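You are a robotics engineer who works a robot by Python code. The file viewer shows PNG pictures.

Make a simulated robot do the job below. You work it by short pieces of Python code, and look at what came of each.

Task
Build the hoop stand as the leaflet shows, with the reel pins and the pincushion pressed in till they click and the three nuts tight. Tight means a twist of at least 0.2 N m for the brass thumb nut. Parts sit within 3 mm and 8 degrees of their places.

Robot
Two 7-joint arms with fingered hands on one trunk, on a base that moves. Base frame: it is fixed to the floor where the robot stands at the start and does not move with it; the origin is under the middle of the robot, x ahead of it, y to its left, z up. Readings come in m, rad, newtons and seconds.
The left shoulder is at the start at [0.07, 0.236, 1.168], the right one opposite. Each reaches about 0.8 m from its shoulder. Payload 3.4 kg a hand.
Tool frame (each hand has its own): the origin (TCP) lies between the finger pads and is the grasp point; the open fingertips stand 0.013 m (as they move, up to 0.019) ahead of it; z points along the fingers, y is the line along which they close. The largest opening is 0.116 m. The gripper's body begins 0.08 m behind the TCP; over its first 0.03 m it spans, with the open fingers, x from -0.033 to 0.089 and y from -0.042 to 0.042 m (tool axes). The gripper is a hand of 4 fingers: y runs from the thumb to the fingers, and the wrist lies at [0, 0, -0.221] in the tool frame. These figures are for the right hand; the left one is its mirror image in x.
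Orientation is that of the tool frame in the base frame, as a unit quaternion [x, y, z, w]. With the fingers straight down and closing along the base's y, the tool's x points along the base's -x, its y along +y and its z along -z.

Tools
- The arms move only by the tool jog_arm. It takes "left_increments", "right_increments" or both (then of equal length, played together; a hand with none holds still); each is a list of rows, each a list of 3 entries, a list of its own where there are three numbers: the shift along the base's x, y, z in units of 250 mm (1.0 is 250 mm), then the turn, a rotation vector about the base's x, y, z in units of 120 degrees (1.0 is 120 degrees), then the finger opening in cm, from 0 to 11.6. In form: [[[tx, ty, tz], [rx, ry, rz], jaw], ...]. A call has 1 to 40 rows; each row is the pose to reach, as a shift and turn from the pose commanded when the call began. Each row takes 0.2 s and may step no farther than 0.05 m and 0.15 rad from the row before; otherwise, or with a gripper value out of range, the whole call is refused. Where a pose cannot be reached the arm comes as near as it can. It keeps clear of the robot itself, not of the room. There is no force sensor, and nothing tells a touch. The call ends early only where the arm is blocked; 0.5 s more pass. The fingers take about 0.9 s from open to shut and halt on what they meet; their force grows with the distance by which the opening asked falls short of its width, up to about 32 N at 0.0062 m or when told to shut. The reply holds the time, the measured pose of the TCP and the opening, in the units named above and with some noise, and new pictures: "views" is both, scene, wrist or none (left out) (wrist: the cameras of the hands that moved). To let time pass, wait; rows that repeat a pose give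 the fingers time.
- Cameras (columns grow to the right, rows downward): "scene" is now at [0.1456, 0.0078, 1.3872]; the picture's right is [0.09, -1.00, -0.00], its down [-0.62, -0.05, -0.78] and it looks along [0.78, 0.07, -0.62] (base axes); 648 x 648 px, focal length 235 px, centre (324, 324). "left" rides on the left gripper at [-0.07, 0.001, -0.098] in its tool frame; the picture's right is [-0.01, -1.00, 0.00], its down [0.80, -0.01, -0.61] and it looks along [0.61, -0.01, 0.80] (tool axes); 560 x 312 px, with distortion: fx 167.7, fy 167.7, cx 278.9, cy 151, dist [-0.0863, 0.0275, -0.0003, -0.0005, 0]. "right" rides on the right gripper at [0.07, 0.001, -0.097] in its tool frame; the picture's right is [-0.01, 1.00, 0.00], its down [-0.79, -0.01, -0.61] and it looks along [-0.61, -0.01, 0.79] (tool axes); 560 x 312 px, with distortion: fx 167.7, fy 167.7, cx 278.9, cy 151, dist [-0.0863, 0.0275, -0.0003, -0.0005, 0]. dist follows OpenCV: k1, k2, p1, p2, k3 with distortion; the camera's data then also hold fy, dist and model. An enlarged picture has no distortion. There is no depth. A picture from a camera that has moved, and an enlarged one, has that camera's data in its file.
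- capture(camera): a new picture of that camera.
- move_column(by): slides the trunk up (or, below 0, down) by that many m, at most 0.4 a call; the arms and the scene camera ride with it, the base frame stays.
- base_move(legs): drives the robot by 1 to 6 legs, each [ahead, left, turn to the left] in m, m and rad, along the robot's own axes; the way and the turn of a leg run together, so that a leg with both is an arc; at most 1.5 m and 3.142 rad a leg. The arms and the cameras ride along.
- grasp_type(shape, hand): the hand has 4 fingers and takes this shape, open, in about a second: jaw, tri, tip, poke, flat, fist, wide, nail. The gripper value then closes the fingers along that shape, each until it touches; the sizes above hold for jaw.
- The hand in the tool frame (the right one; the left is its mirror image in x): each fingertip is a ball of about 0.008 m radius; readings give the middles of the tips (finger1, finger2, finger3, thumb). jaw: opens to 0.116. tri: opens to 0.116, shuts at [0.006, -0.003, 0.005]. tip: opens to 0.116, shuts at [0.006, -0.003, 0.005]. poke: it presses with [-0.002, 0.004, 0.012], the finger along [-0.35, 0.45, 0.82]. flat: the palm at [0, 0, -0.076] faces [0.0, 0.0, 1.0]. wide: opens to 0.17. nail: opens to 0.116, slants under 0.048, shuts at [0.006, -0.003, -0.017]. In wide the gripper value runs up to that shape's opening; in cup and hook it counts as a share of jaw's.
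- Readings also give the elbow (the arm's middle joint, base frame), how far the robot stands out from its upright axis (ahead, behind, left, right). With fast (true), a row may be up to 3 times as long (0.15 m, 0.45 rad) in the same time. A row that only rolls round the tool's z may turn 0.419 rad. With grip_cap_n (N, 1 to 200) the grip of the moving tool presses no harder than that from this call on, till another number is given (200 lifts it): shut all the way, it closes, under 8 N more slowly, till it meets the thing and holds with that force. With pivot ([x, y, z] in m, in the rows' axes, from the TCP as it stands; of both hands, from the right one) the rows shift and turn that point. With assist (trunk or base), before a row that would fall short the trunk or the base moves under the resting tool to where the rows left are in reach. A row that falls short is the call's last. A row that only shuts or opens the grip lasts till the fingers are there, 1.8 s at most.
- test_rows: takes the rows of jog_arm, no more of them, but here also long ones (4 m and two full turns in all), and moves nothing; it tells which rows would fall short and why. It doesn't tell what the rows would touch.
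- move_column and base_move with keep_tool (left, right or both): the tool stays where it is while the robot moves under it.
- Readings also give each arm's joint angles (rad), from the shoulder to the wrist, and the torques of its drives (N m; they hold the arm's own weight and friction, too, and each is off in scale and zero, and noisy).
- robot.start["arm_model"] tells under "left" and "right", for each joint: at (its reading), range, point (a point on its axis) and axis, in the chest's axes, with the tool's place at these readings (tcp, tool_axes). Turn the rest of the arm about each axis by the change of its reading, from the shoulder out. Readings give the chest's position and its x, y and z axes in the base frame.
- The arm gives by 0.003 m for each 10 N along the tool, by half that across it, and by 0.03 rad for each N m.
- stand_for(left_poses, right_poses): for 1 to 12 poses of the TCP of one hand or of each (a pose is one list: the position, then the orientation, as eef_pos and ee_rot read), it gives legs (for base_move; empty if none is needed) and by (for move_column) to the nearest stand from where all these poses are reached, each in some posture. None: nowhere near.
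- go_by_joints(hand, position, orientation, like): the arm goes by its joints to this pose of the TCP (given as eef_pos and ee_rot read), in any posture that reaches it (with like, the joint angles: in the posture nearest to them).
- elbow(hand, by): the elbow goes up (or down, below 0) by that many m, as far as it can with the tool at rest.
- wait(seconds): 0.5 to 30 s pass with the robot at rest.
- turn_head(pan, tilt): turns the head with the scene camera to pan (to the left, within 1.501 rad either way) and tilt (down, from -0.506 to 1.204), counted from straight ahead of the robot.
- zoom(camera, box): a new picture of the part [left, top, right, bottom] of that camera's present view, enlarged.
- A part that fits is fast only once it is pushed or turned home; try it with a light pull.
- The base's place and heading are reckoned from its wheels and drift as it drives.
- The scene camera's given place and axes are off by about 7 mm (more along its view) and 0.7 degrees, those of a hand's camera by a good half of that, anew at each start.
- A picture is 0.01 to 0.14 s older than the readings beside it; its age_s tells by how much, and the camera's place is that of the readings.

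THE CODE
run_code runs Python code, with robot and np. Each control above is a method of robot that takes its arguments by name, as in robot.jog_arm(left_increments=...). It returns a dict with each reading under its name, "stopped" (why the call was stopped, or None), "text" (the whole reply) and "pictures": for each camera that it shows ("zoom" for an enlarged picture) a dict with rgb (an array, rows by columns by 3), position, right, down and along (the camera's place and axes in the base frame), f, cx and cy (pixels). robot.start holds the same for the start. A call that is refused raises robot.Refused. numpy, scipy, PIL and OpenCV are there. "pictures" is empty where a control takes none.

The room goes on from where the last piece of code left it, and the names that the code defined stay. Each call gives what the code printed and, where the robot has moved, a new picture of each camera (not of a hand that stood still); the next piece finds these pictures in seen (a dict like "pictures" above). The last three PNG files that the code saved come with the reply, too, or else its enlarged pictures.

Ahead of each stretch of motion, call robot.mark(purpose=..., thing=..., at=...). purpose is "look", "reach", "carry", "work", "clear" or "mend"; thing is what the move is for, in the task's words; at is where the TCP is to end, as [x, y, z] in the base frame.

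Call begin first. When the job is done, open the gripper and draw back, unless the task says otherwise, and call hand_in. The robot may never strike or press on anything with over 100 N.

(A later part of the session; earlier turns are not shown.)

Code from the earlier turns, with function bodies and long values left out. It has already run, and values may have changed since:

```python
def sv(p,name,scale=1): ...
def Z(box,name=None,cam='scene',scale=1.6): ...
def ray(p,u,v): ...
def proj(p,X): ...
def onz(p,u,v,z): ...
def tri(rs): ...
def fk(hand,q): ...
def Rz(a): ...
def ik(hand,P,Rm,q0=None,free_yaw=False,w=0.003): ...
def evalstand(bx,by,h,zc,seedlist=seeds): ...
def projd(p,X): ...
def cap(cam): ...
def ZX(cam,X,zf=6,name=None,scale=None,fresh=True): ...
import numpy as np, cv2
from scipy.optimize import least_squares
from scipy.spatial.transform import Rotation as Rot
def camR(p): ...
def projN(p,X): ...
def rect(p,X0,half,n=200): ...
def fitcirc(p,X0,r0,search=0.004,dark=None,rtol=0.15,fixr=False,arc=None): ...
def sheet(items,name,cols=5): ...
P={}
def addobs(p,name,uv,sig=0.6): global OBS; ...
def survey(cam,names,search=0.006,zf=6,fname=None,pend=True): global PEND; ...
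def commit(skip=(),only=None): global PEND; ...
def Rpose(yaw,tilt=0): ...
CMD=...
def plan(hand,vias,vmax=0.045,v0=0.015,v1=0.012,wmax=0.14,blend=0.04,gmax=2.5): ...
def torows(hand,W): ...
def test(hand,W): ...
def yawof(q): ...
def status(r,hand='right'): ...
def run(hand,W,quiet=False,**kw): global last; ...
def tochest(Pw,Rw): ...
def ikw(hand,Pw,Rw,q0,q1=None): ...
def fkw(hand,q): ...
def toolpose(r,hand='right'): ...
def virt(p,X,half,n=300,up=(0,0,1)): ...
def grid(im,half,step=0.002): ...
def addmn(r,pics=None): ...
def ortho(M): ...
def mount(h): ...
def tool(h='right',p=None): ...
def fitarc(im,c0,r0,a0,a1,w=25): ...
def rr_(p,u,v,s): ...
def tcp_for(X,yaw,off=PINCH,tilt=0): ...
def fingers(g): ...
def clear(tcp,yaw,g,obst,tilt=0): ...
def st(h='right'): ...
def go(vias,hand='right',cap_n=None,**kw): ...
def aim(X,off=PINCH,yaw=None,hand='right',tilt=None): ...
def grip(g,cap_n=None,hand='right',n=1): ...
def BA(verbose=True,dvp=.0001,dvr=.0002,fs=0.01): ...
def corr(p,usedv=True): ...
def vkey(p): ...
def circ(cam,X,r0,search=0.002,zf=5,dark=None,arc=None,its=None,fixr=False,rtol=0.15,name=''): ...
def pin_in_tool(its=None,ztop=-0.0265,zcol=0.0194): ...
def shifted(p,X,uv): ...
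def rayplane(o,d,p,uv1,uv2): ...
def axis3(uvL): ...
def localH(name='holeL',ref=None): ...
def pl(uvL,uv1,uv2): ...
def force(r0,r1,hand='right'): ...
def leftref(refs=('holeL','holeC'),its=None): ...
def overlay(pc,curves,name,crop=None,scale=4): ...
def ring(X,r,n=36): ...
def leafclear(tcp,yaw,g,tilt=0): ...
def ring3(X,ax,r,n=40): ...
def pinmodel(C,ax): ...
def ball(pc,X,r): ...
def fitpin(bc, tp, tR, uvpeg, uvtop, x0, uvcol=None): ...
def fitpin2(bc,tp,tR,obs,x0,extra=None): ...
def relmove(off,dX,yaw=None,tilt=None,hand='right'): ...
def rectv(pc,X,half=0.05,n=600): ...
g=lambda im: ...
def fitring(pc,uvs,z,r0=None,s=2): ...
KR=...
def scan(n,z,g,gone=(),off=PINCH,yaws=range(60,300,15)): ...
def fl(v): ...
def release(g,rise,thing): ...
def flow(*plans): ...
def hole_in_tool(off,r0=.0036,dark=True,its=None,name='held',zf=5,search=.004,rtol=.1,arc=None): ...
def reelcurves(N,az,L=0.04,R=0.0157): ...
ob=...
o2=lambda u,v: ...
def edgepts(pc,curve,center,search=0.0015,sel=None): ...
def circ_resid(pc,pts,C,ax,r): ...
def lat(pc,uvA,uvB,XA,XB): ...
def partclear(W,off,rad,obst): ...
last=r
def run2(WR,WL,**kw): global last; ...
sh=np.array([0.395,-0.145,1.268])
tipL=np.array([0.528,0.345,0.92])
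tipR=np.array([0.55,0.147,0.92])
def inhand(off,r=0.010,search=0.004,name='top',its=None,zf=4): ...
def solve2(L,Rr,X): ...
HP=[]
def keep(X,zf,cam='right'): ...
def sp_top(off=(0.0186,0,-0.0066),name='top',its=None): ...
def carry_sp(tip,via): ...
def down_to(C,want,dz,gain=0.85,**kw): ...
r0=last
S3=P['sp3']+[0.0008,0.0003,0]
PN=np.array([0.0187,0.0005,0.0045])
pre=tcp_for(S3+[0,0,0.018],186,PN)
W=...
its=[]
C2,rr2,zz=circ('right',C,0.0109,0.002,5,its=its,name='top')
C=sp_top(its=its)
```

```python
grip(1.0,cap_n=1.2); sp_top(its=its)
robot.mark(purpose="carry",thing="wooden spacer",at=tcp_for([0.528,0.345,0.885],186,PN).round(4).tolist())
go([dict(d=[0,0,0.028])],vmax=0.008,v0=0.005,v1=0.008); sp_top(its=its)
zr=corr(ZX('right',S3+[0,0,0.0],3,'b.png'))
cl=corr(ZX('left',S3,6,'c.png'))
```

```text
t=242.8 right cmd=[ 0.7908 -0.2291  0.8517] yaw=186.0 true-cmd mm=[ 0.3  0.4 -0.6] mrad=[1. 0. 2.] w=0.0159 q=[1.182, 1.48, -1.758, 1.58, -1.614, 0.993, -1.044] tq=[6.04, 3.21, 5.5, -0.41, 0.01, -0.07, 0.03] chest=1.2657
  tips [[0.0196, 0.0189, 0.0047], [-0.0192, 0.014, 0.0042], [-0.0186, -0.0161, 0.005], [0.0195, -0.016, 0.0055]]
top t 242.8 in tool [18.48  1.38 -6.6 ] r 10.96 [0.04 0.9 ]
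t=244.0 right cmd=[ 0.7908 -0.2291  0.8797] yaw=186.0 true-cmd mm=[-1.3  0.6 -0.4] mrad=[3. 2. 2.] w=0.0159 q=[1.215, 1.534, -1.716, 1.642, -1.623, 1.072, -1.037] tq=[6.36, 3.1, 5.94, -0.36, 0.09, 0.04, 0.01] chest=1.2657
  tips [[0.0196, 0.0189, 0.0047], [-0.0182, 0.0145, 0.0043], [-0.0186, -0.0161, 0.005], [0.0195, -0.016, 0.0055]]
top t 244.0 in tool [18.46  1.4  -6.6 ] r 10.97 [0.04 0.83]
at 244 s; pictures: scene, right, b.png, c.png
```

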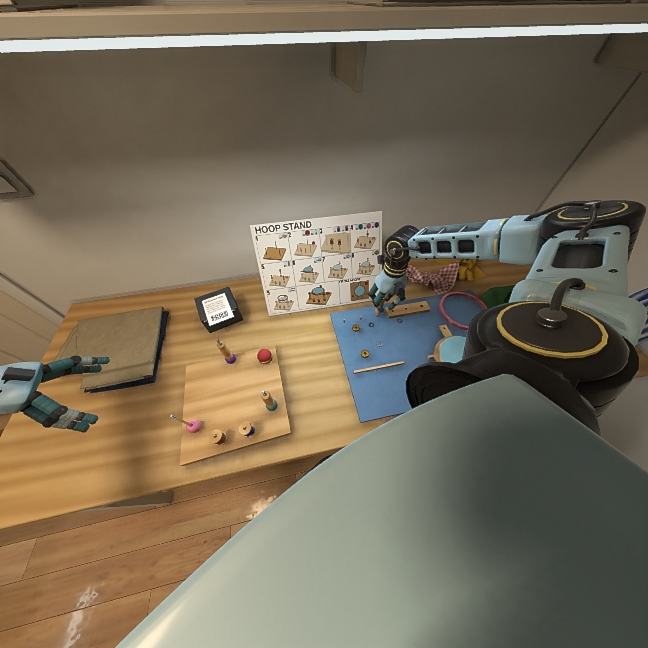

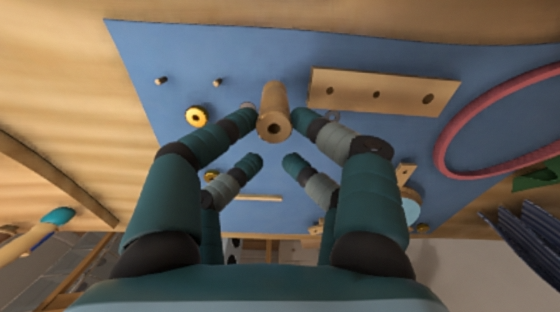

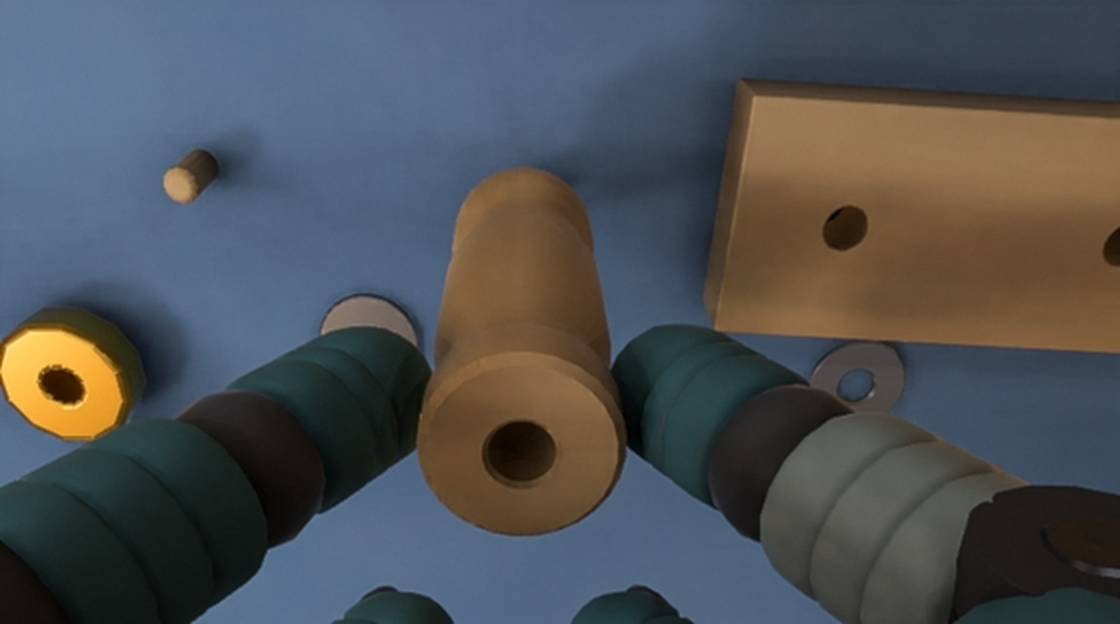

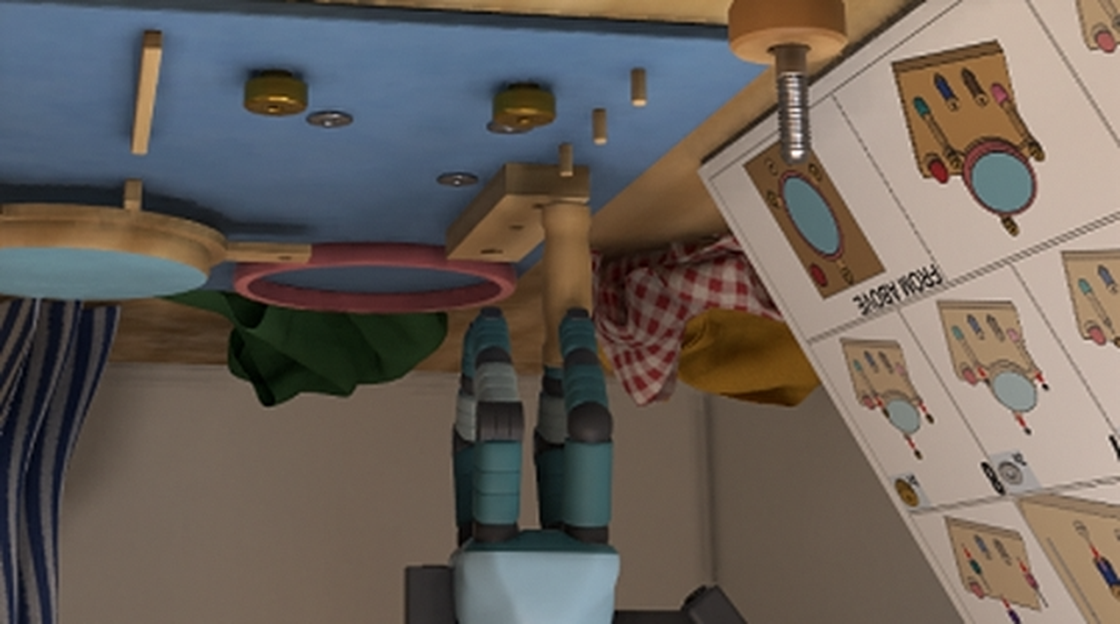

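```python
del ob['sp3']
SB=np.array([0.0185,0.0012,0.0624])
W=carry_sp(tipL,[dict(d=[-0.02,0.02,0.025],blend=0.02),dict(p=[0.62,0.16,1.0],blend=0.06)])
run('right',W,quiet=True); tp,tR,e=st(); sp_top()
zr=corr(ZX('right',tipL+[0,0,0.02],3.5,'a.png'))
cl=corr(ZX('left',tipL+[0,0,0.02],6,'b.png'))
```

```text
20 [333.5, 321.2, 295.4, 265.9, 238.8, 211.3, 184.6, 161.4, 133.4, 106.2, 86.2, 78.0, 75.8, 84.3, 104.9, 87.1, 77.4, 73.7, 64.6, 57.0] [363, 345, 313, 276, 240, 205, 171, 141, 116, 99, 95, 80, 70, 75, 95, 65, 38, 26, 16, 8]
every row is in reach
right fingertips at the last pose, as now bent (base frame): [[0.531, 0.327, 0.985], [0.492, 0.328, 0.986], [0.489, 0.358, 0.985], [0.527, 0.362, 0.985]]
t=249.5 right cmd=[0.5095 0.3443 0.9904] yaw=186.0 true-cmd mm=[ 0.5  1.5 -1.2] mrad=[0. 1. 1.] w=0.016 q=[1.433, -0.162, -1.578, 1.237, -1.707, 1.536, 0.244] tq=[11.26, -1.2, 6.24, 1.0, 0.02, 0.07, 0.06] chest=1.2625
  tips [[0.0196, 0.0189, 0.0047], [-0.0182, 0.0145, 0.0043], [-0.0186, -0.0161, 0.005], [0.0195, -0.016, 0.0055]]
top t 249.5 in tool [18.01  1.37 -6.6 ] r 10.21 [0.1  0.85]
at 250 s; pictures: scene, right, a.png, b.png
```

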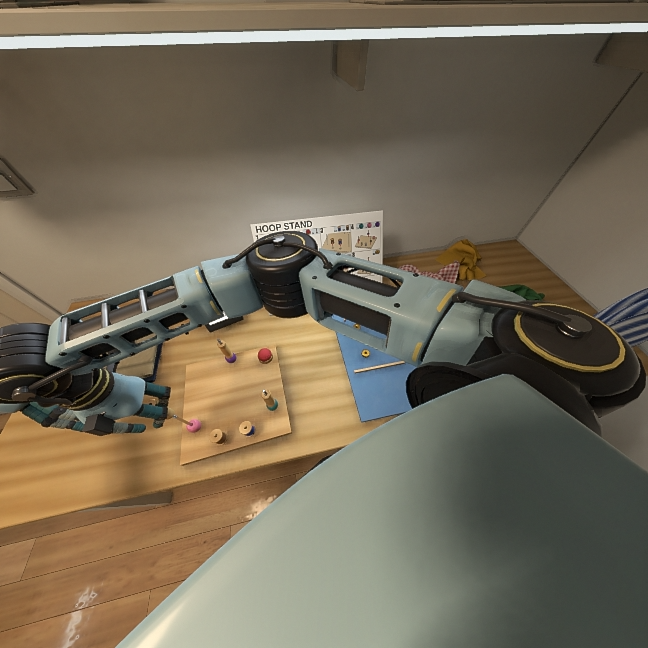

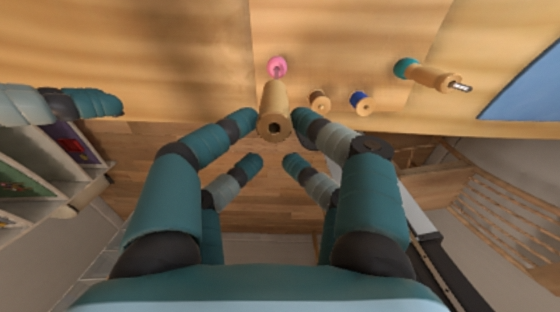

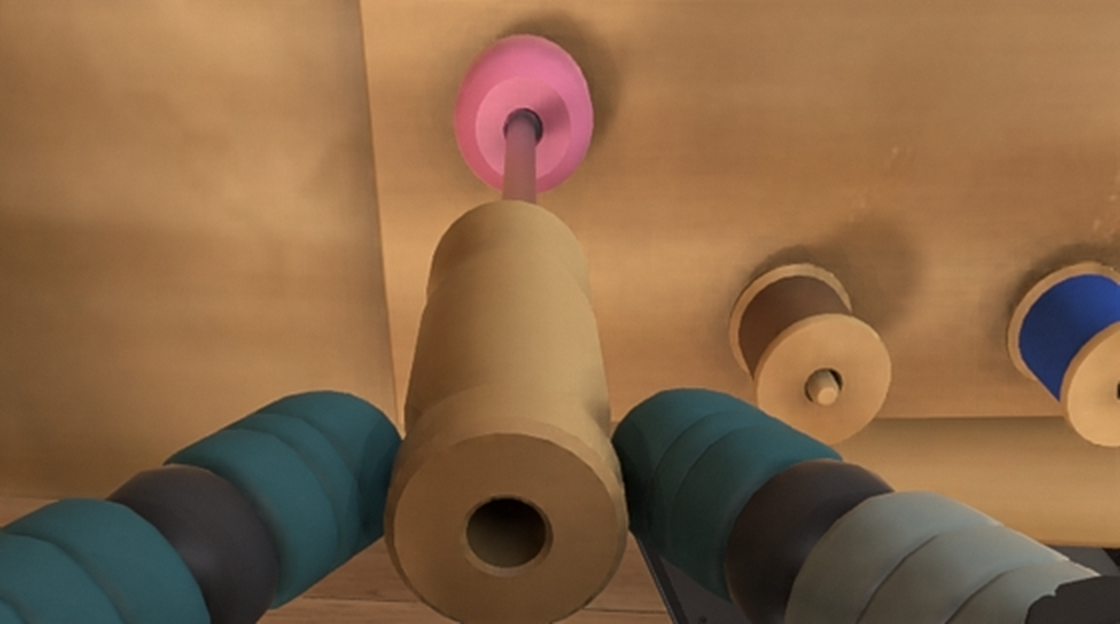

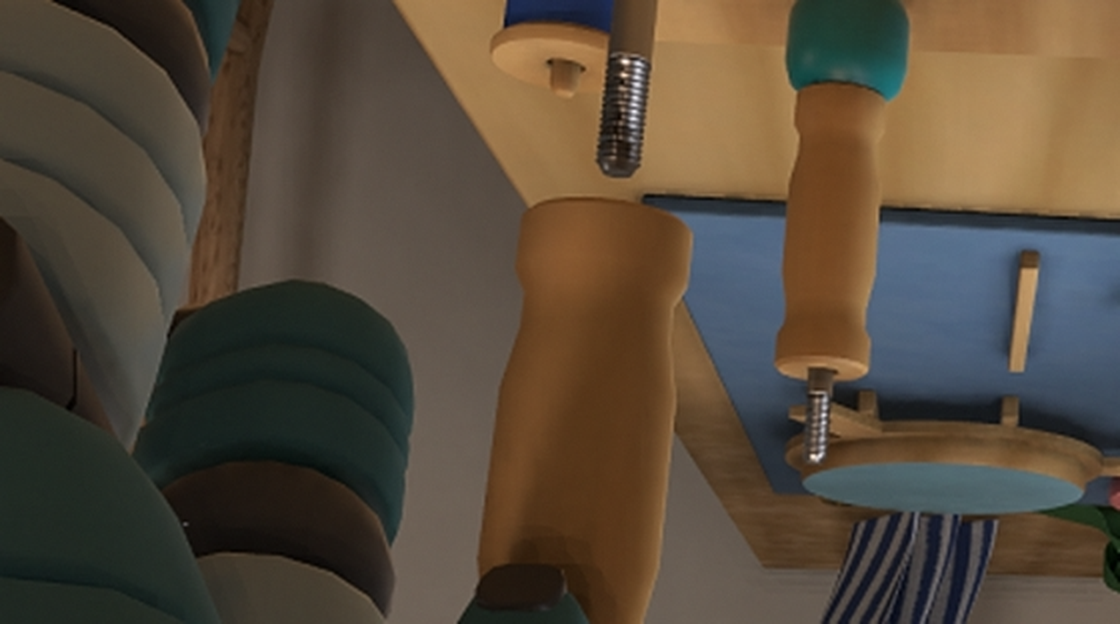

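```python
dxy=solve2([(605.5,247),(619,170)],[(508,278),(519.5,200)],tipL)
r0=last
go([dict(d=[*(dxy*0.9),-0.004],blend=0.002),dict(d=[0,0,-0.018])],vmax=0.005,v0=0.004,v1=0.004)
print(force(r0,last)); sp_top()
zr=corr(ZX('right',tipL+[0,0,0.0],3.5,'a.png'))
cl=corr(ZX('left',tipL+[0,0,0.0],6,'b.png'))
```

```text
left -0.65 right -1.41 move [ 0.44 -1.38] z 0.9317 0.9206
t=251.0 right cmd=[0.5099 0.343  0.9684] yaw=186.0 true-cmd mm=[0.1 0.8 0.2] mrad=[0. 2. 0.] w=0.016 q=[1.4, -0.159, -1.609, 1.23, -1.73, 1.501, 0.239] tq=[10.82, -2.14, 5.74, 0.5, -0.05, -0.1, -0.01] chest=1.2625
  tips [[0.0196, 0.0189, 0.0047], [-0.0182, 0.0145, 0.0043], [-0.0186, -0.0161, 0.005], [0.0195, -0.016, 0.0055]]
[-0.  1. -2.]
top t 251.0 in tool [18.93  1.29 -6.6 ] r 11.06 [0.08 0.74]
at 251 s; pictures: scene, right, a.png, b.png
```

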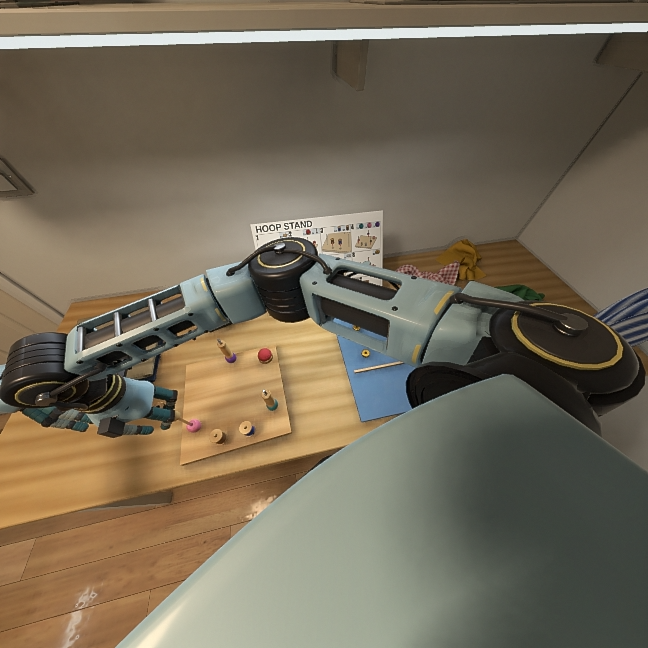

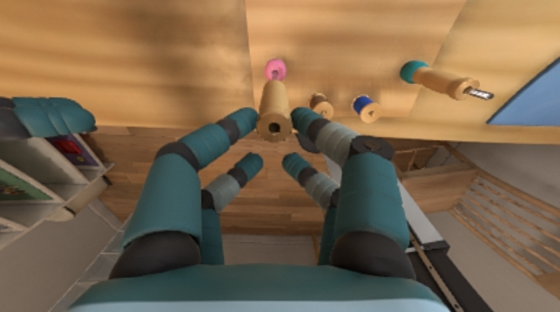

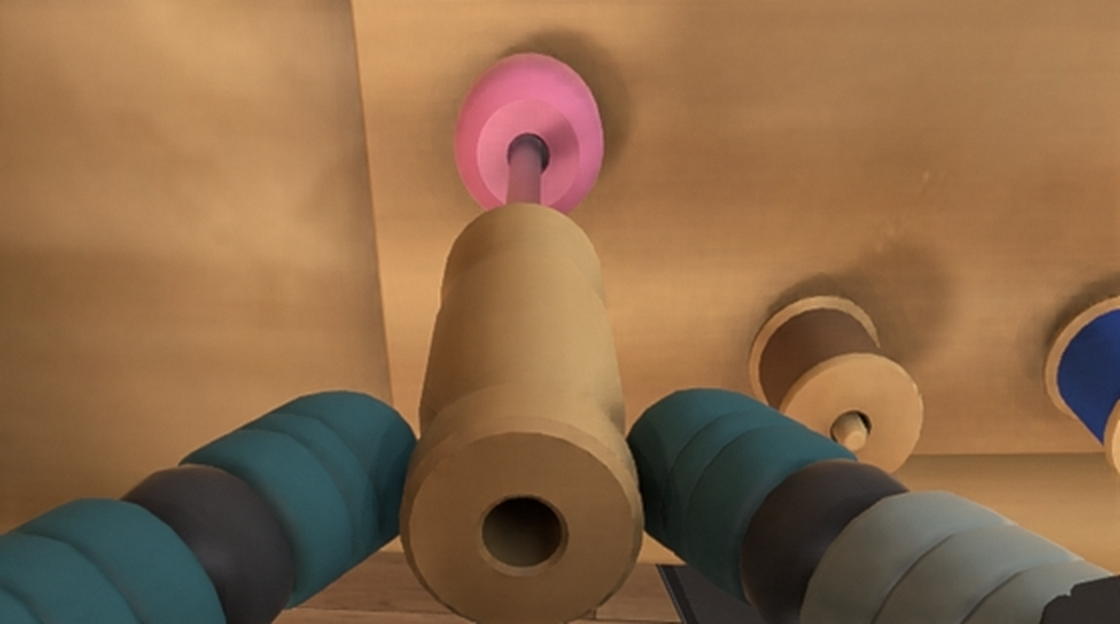

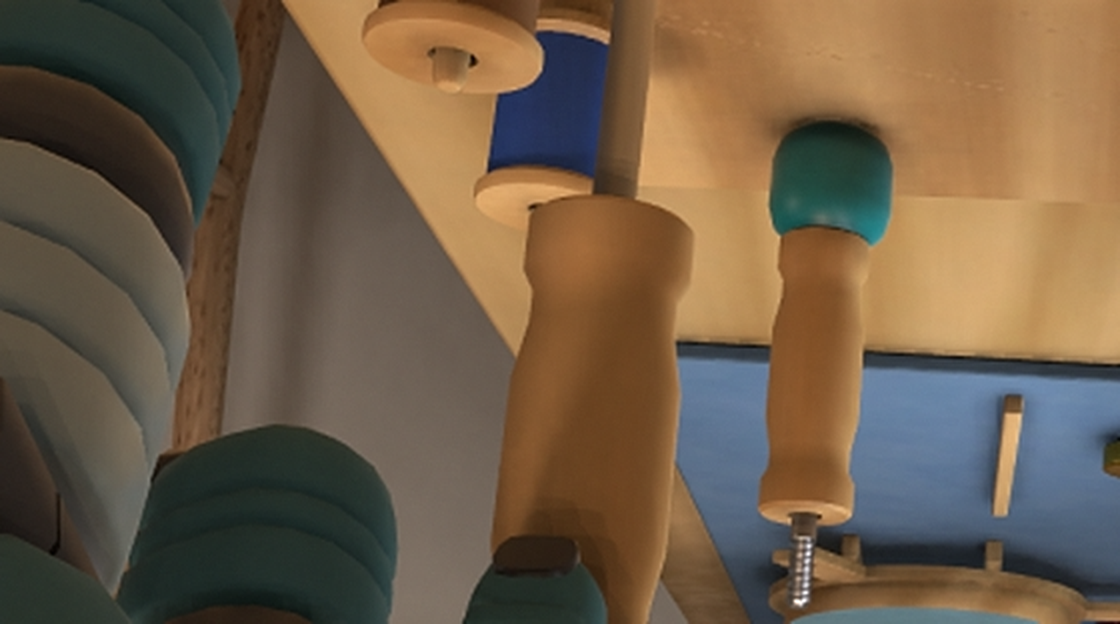

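```python
go([dict(d=[0.0002,0.0003,-0.03],blend=0.01),dict(d=[0,0,-0.0475])],vmax=0.014,v0=0.007,v1=0.005)
print(force(r0,last))
robot.mark(purpose="clear",thing="wooden spacer",at=[0.51,0.3433,0.95])
grip(3.0)
cl=corr(ZX('left',tipL+[0,0,-0.05],3,'b.png'))
print(type(KR),len(KR), [ (k if not isinstance(k,dict) else list(k.keys())[:3]) for k in KR][:10])
for i,z in enumerate(HP): print(i,z['position'],z['f'])
```

```text
t=252.9 right cmd=[0.5101 0.3433 0.8909] yaw=186.0 true-cmd mm=[ 1.3  0.9 -0.7] mrad=[-1.  2.  1.] w=0.0161 q=[1.271, -0.204, -1.717, 1.098, -1.801, 1.365, 0.188] tq=[10.2, -3.19, 5.03, 0.76, -0.07, -0.08, 0.06] chest=1.2625
  tips [[0.0194, 0.0186, 0.0046], [-0.0182, 0.0145, 0.0043], [-0.0186, -0.0161, 0.005], [0.0195, -0.016, 0.0055]]
[-0.4  1.  -3.5]
t=254.1 right cmd=[0.5101 0.3433 0.8909] yaw=186.0 true-cmd mm=[ 1.3  1.  -1. ] mrad=[ 0.  1. -0.] w=0.0294 q=[1.271, -0.204, -1.717, 1.098, -1.801, 1.363, 0.188] tq=[11.08, -2.5, 5.3, 0.9, -0.03, -0.03, 0.06] chest=1.2625
  tips [[0.0183, 0.0241, 0.005], [-0.0187, 0.022, 0.0049], [-0.0192, -0.0232, 0.0053], [0.0191, -0.0247, 0.0052]]
<class 'dict'> 3 ['ring1', 'hoop1', 'ringS']
0 [ 0.5843 -0.2417  0.9424] 767.2000176829775
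1 [ 0.5843 -0.2417  0.9424] 343.60000791954
2 [ 0.5823 -0.2401  0.8981] 469.10001081215427
3 [ 0.7475 -0.2528  0.9419] 777.8000179272939
4 [ 0.7475 -0.2528  0.9419] 466.6000107545325
5 [ 0.7475 -0.2528  0.9419] 933.4000215136747
6 [ 0.7468 -0.2515  0.8989] 782.8000180425374
7 [ 0.7468 -0.2515  0.8989] 902.1000207922498
at 254 s; pictures: scene, right, b.png
```

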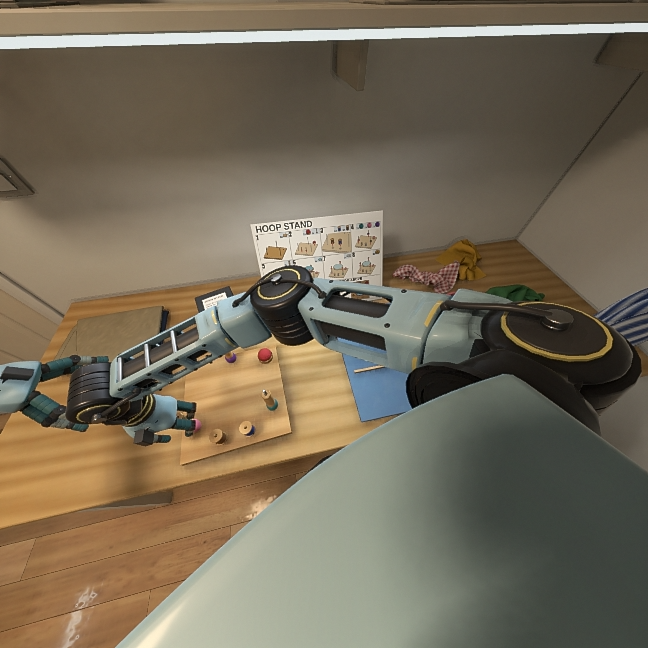

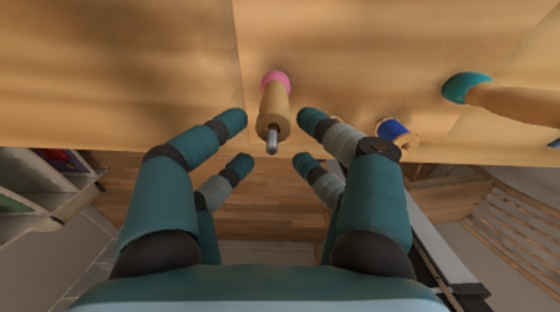

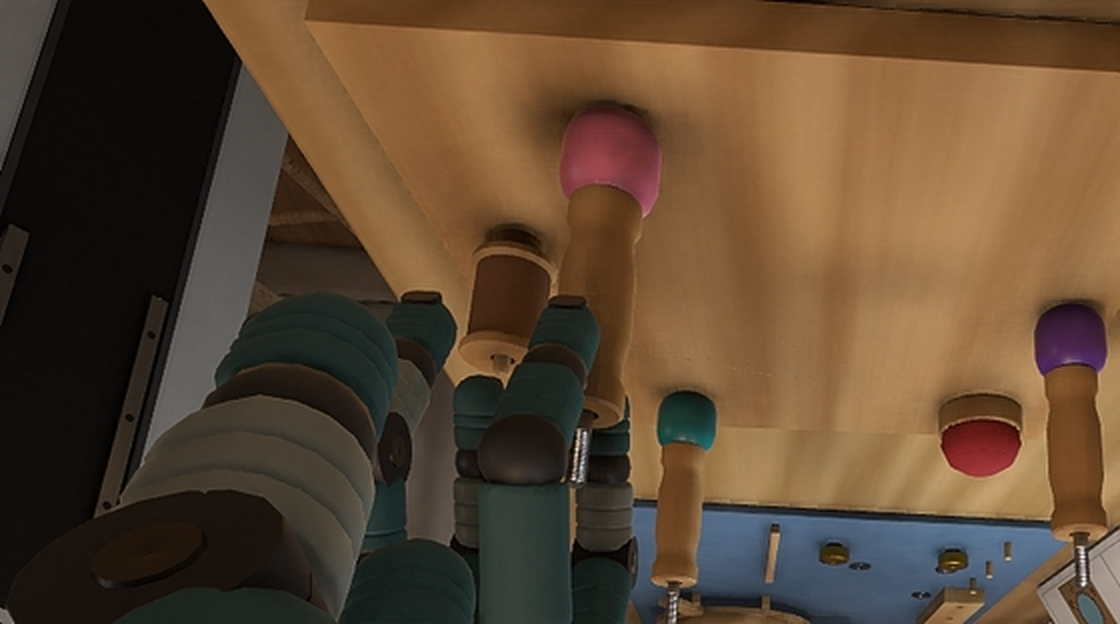

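```python
sv(HP[1],'a.png',2); sv(HP[4],'b.png',2); sv(HP[6],'c.png',2)
```

```text
at 254 s; pictures: a.png, b.png, c.png
```

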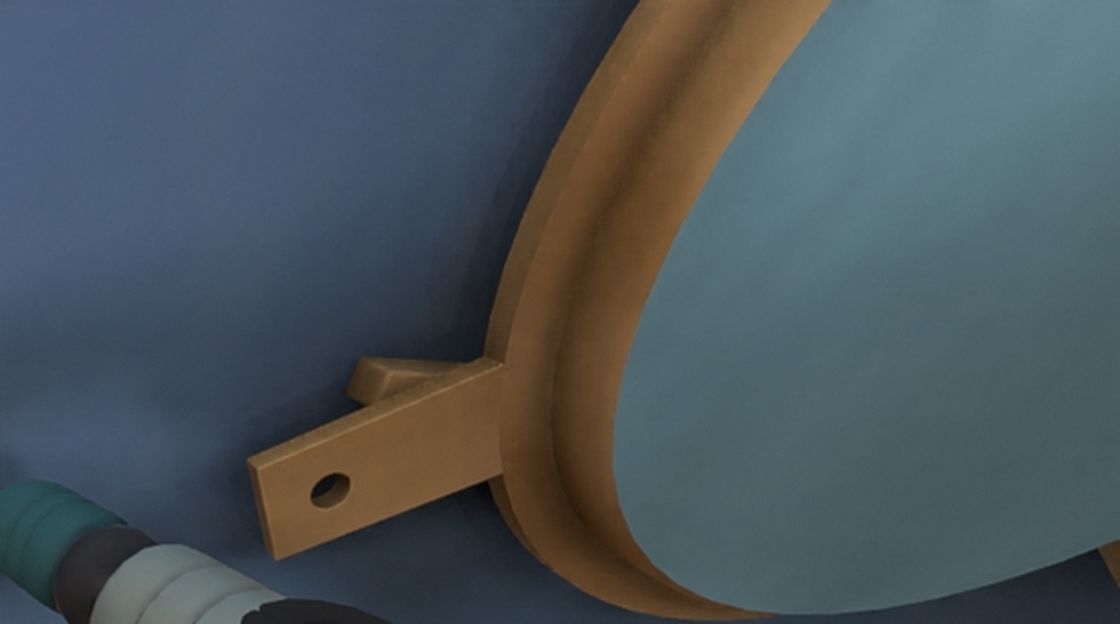

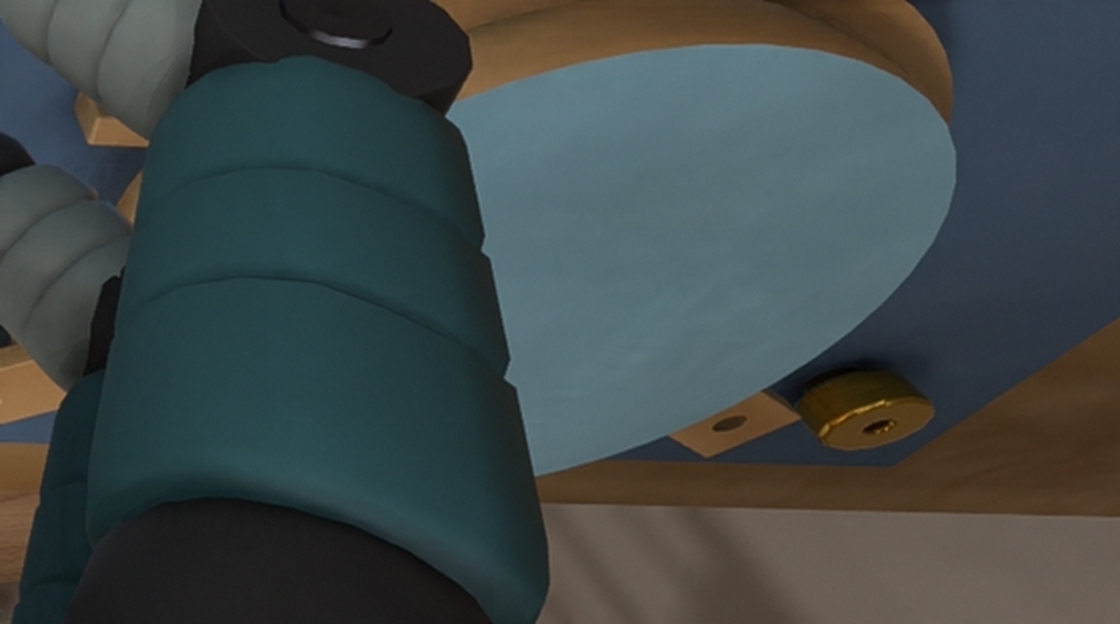

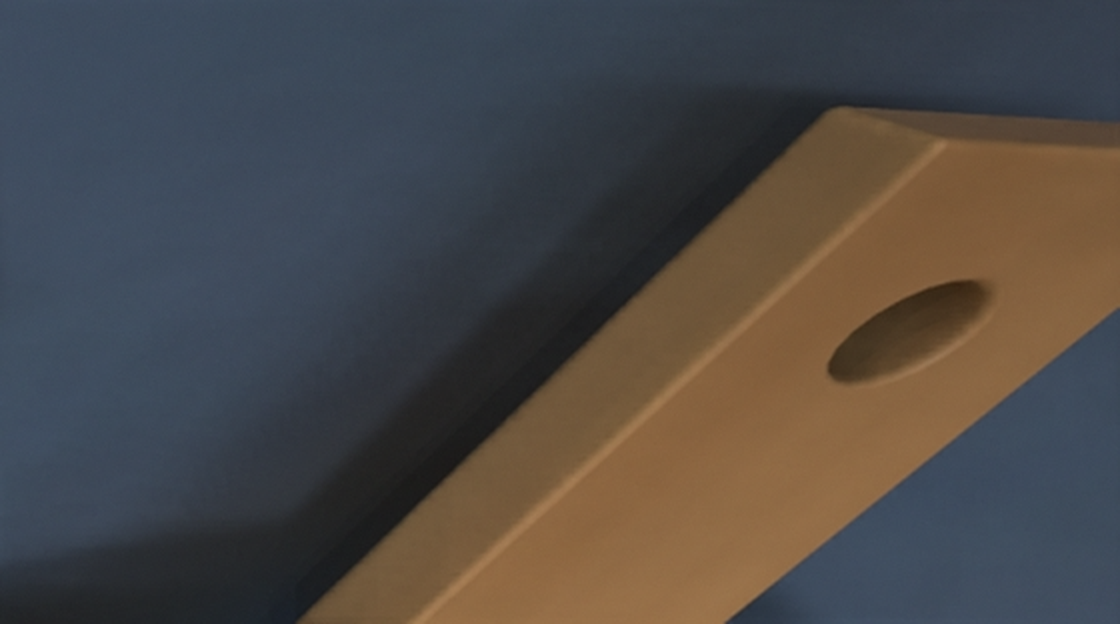

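```python
sv(HP[0],'a.png',2); sv(HP[3],'b.png',2); sv(KR['ring1'],'c.png',2)
```

```text
at 254 s; pictures: a.png, b.png, c.png
```

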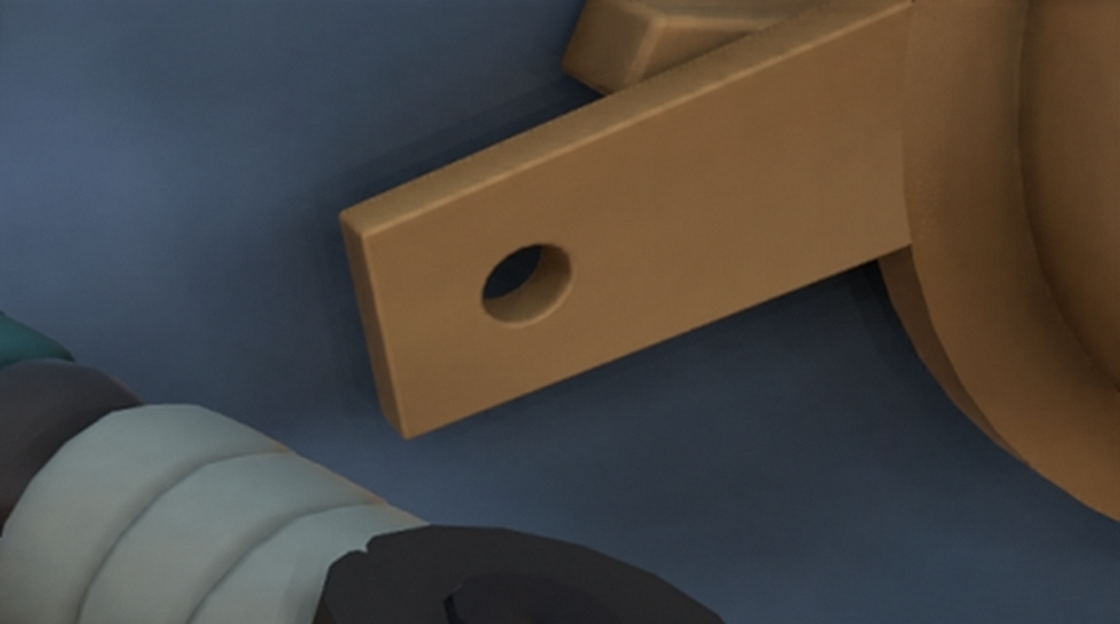

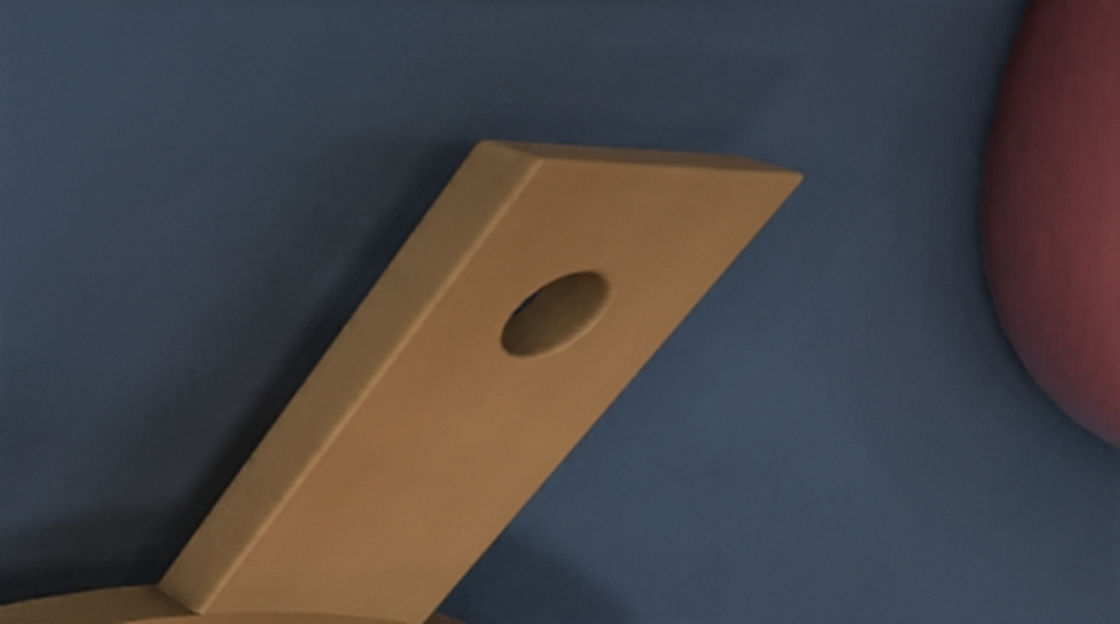

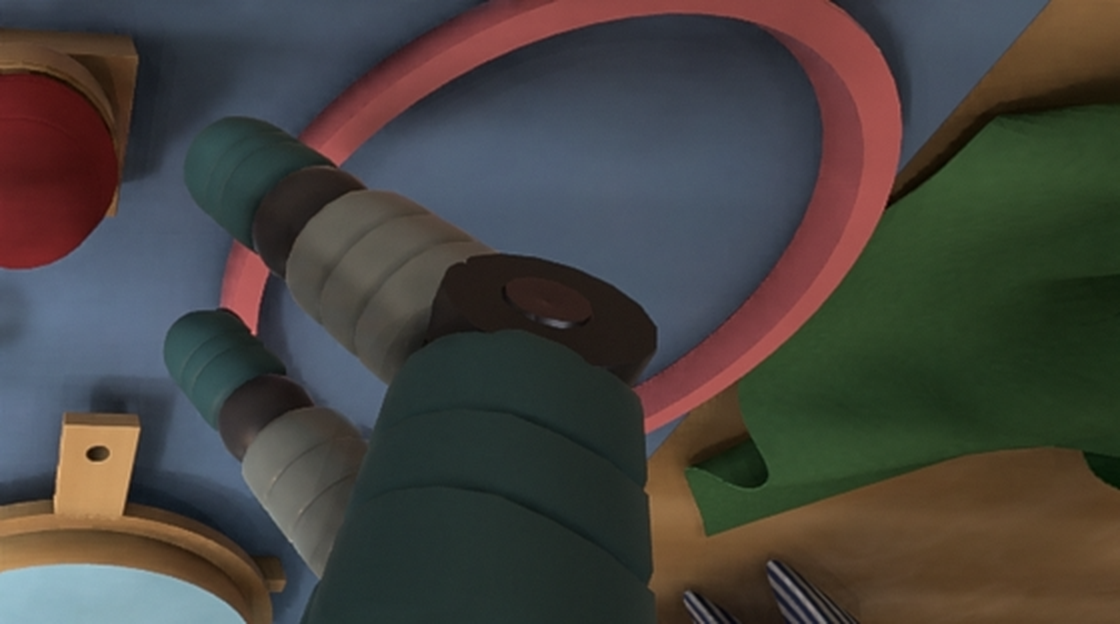

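```python
R2=lambda p,u,v: ray(p,u/2,v/2)
hA,res=tri([R2(HP[0],527,285),R2(HP[2],254,489.5),R2(HP[1],330.5,490)]); print('hole A',hA,res)
hB,res=tri([R2(HP[3],555,314),R2(HP[6],910,331),R2(KR['ring1'],98,454)]); print('hole B',hB,res)
zt=0.8035
for z in (0.803,0.805):
    A_=onz(HP[0],527/2,285/2,z); B_=onz(KR['ring1'],49,227,z); B2=onz(HP[3],555/2,157,z); C_=onz(HP[4],729/2,424/2,z)
    print(z,A_,B_,B2,C_,np.linalg.norm(A_-B_),np.linalg.norm(A_-C_),np.linalg.norm(C_-B_),(A_+B_+C_)/3)
print('nutC',onz(HP[4],879/2,427/2,0.805))
def fitc(pts):
    pts=np.array(pts)[:,:2]; A=np.c_[2*pts,np.ones(len(pts))]; s=np.linalg.lstsq(A,(pts**2).sum(1),rcond=None)[0]; r=np.sqrt(s[2]+s[0]**2+s[1]**2); return s[:2],r,np.std(np.linalg.norm(pts-s[:2],axis=1)-r)
top1=[(830,0),(750,110),(690,205),(640,310),(617,400),(614,470),(628,535),(670,582),(720,604),(800,614),(900,606),(1000,583),(1110,545)]
top4=[(470,96),(580,63),(660,48),(740,43),(830,52),(900,79),(945,122),(957,170),(945,225),(900,287),(820,355),(720,415),(620,453),(545,474)]
top2=[(1117,10),(1040,100),(970,190),(900,295),(850,400),(828,470),(822,540),(835,600)]
for z in (0.818,0.820,0.822,0.824,0.826):
    pts=[onz(HP[1],u/2,v/2,z) for u,v in top1]+[onz(HP[4],u/2,v/2,z) for u,v in top4]+[onz(HP[2],u/2,v/2,z) for u,v in top2]
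    print(z,fitc(pts))
```

```text
hole A [ 0.535  -0.3326  0.8079] [0.0002060255029198547, 0.0005268036466767027, 0.00035559290981327177]
hole B [ 0.7126 -0.4218  0.8099] [3.0052896365837535e-05, 0.0004380467514085056, 0.0004108400431839962]
0.803 [ 0.5334 -0.3361  0.803 ] [ 0.704  -0.4236  0.803 ] [ 0.7108 -0.4307  0.803 ] [ 0.5366 -0.5402  0.803 ] 0.19179725094143202 0.20417634911579524 0.20402396491758493 [ 0.5913 -0.4333  0.803 ]
0.805 [ 0.5341 -0.3347  0.805 ] [ 0.7064 -0.4232  0.805 ] [ 0.7113 -0.4281  0.805 ] [ 0.5397 -0.5361  0.805 ] 0.19362695227420934 0.20144219374358083 0.20136590384086994 [ 0.5934 -0.4313  0.805 ]
nutC [ 0.5419 -0.578   0.805 ]
0.818 (array([ 0.5949, -0.4347]), np.float64(0.07461698574983879), np.float64(0.0007149507105730828))
0.82 (array([ 0.5961, -0.4313]), np.float64(0.07423985069246375), np.float64(0.0003279133142421012))
0.822 (array([ 0.5973, -0.4279]), np.float64(0.07387782145220989), np.float64(0.0007473807428770073))
0.824 (array([ 0.5986, -0.4245]), np.float64(0.07353134754508334), np.float64(0.0013538108844772664))
0.826 (array([ 0.5998, -0.421 ]), np.float64(0.07320088214531281), np.float64(0.001973858567136236))
at 254 s; pictures: none, as the robot has not moved
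```

```python
Hc=np.array([0.5975,-0.429,0.8213])
W=plan('right',[dict(d=[0,0,0.07],blend=0.02),dict(p=[0.62,0.16,0.97],yaw=176,g=5,blend=0.06),dict(p=[0.675,-0.15,0.94],yaw=150,g=9,blend=0.08),dict(p=[0.605,-0.41,0.885],yaw=125,g=11.6,blend=0.03),dict(p=Hc+[0,0,0.032],yaw=123.4)],v0=0.01)
print(len(W),[min(clear(w[:3],w[3],w[5]/100,ob,w[4]).values()) for w in W]); test('right',W); print(np.linalg.norm(W[:,:3]+[0,0,0.221]-sh,axis=1).round(3))
robot.mark(purpose="reach",thing="hoop",at=[0.5975,-0.429,0.81])
run('right',W,quiet=True)
r=robot.grasp_type(shape='wide',hand='right'); last=r; CMD['right']['g']=17.0
tp,tR,e=st()
r1=cap('right'); sv(r1,'a.png',2)
```

```text
23 [10.8, 11.6, 28.1, 36.0, 62.5, 50.4, 45.0, 63.9, 68.7, 90.8, 123.3, 160.7, 195.0, 228.3, 264.8, 303.0, 342.2, 382.7, 423.9, 460.1, 488.3, 503.5, 510.8]
every row is in reach
right fingertips at the last pose, as now bent (base frame): [[0.588, -0.458, 0.848], [0.569, -0.425, 0.848], [0.606, -0.4, 0.848], [0.628, -0.431, 0.848]]
[0.521 0.515 0.501 0.471 0.443 0.418 0.395 0.371 0.346 0.325 0.308 0.297 0.293 0.292 0.294 0.297 0.304 0.317 0.336 0.355 0.373 0.389 0.399]
t=260.8 right cmd=[ 0.5975 -0.429   0.8533] yaw=123.4 true-cmd mm=[0.3 1.5 0.3] mrad=[-3.  6.  3.] w=0.1648 q=[1.253, 2.215, -2.101, 1.843, -1.585, 0.77, -0.487] tq=[-1.77, 2.97, 4.44, -0.7, 0.01, -0.06, 0.04] chest=1.264
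  tips [[0.019, 0.0928, -0.0118], [-0.0187, 0.0912, -0.0108], [-0.0192, -0.0943, -0.0134], [0.0189, -0.0903, -0.0107]]
at 261 s; pictures: scene, right, a.png
```

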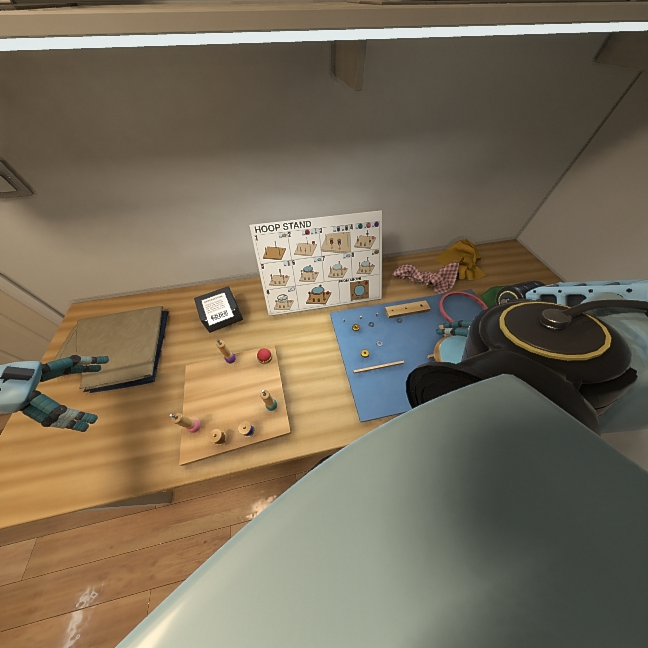

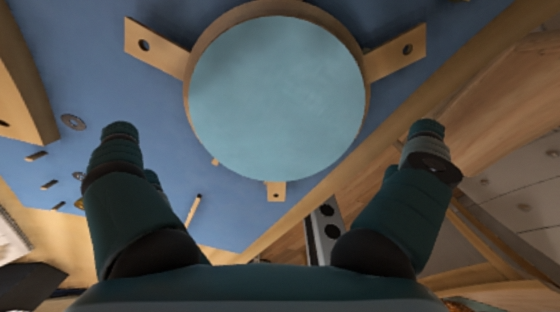

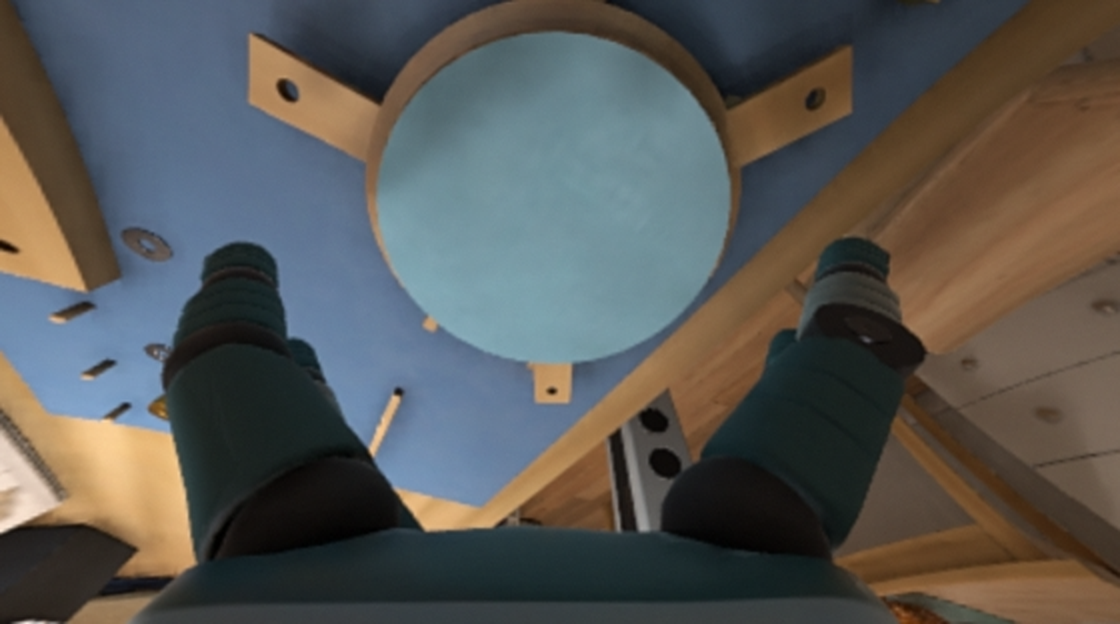

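```python
def hoop_holes(C,az,z,its=None,search=0.004):
    out=[];pcs=[]
    for k in range(3):
        a=np.radians(az+120*k); X=np.array([C[0]+0.115*np.cos(a),C[1]+0.115*np.sin(a),z])
        Ck,rr,zz=circ('right',X,0.0042,search,6,its=its,name=f'h{k}'); out.append(Ck); pcs.append(zz)
    return np.array(out),pcs
def fit_tri(H,pcs,C,az,z,tilt=False):
    """fit a level (or tilted) triangle of radius 115 to the rays of the three holes"""
    o=[p['position'] for p in pcs]; D=[(h-oo)/np.linalg.norm(h-oo) for h,oo in zip(H,o)]
    def pts(x):
        a=np.radians(x[3]+120*np.arange(3)); L=np.c_[0.115*np.cos(a),0.115*np.sin(a),np.zeros(3)]
        if tilt: L=Rot.from_rotvec([x[4],x[5],0]).apply(L)
        return x[:3]+L
    def f(x): return np.concatenate([np.cross(p-oo,d) for p,oo,d in zip(pts(x),o,D)])*1000
    s=least_squares(f,np.r_[C[0],C[1],z,az,[0,0] if tilt else []],x_scale=[.001]*3+[.5]+([.01,.01] if tilt else [])); return s.x,pts(s.x),np.abs(s.fun).max()
its=[]; H,pcs=hoop_holes(Hc,3.4,0.8085,its); sheet(its,'a.png')
print(fit_tri(H,pcs,Hc,3.4,0.8085)); print(fit_tri(H,pcs,Hc,3.4,0.8085,True))
cl=corr(ZX('left',tp,6,'b.png'))
```

```text
h0 [ 0.7098 -0.4267  0.8085] r 3.9 [0.04 1.  ]
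h1 [ 0.536  -0.3351  0.8085] r 3.87 [0.06 1.  ]
h2 [ 0.5437 -0.5315  0.8085] r 3.8 [0.04 1.  ]
(array([ 0.596 , -0.4303,  0.8066,  2.2271]), array([[ 0.7109, -0.4259,  0.8066],
       [ 0.5347, -0.3331,  0.8066],
       [ 0.5424, -0.5321,  0.8066]]), np.float64(0.04574765955321636))
(array([ 0.596 , -0.4303,  0.8066,  2.2388,  0.0001,  0.0012]), array([[ 0.711 , -0.4258,  0.8064],
       [ 0.5347, -0.3331,  0.8067],
       [ 0.5425, -0.5321,  0.8066]]), np.float64(6.938893903907228e-14))
at 261 s; pictures: a.png, b.png
```

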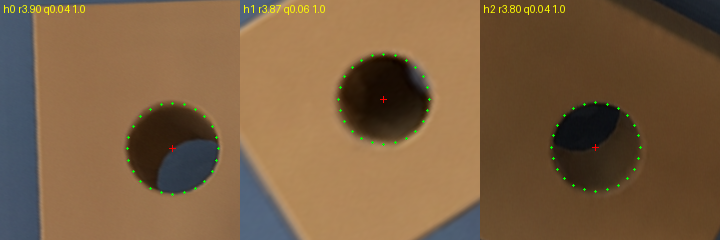

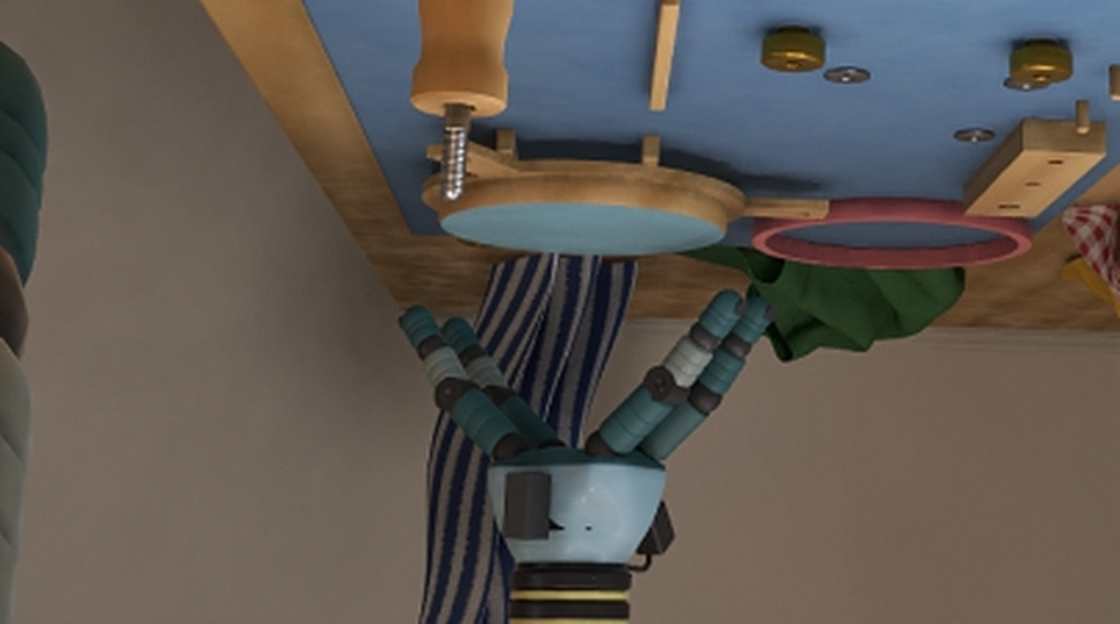

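```python
x,Hp,_=fit_tri(H,pcs,Hc,3.4,0.8085); HC=x[:3].copy(); Haz=x[3]
tp,tR=tool(); d=(HC-tp)[:2]*0.85
go([dict(d=[d[0],d[1],0.820-CMD['right']['p'][2]],yaw=122.4,g=15.6)],v0=0.010,v1=0.006)
tp,tR=tool()
cl=corr(ZX('left',tp+[0,0,0.02],6,'b.png'))
r1=cap('right'); sv(r1,'a.png',2)
```

```text
t=261.9 right cmd=[ 0.596  -0.4314  0.82  ] yaw=122.4 true-cmd mm=[-0.6  0.5  1. ] mrad=[-2.  3.  3.] w=0.1586 q=[1.323, 2.136, -2.243, 1.756, -1.592, 0.681, -0.468] tq=[-1.3, 2.19, 3.86, -0.85, 0.01, -0.09, 0.02] chest=1.265
  tips [[0.019, 0.0857, -0.0069], [-0.0193, 0.0883, -0.009], [-0.0193, -0.0868, -0.0084], [0.0192, -0.086, -0.0074]]
at 262 s; pictures: scene, right, b.png, a.png
```

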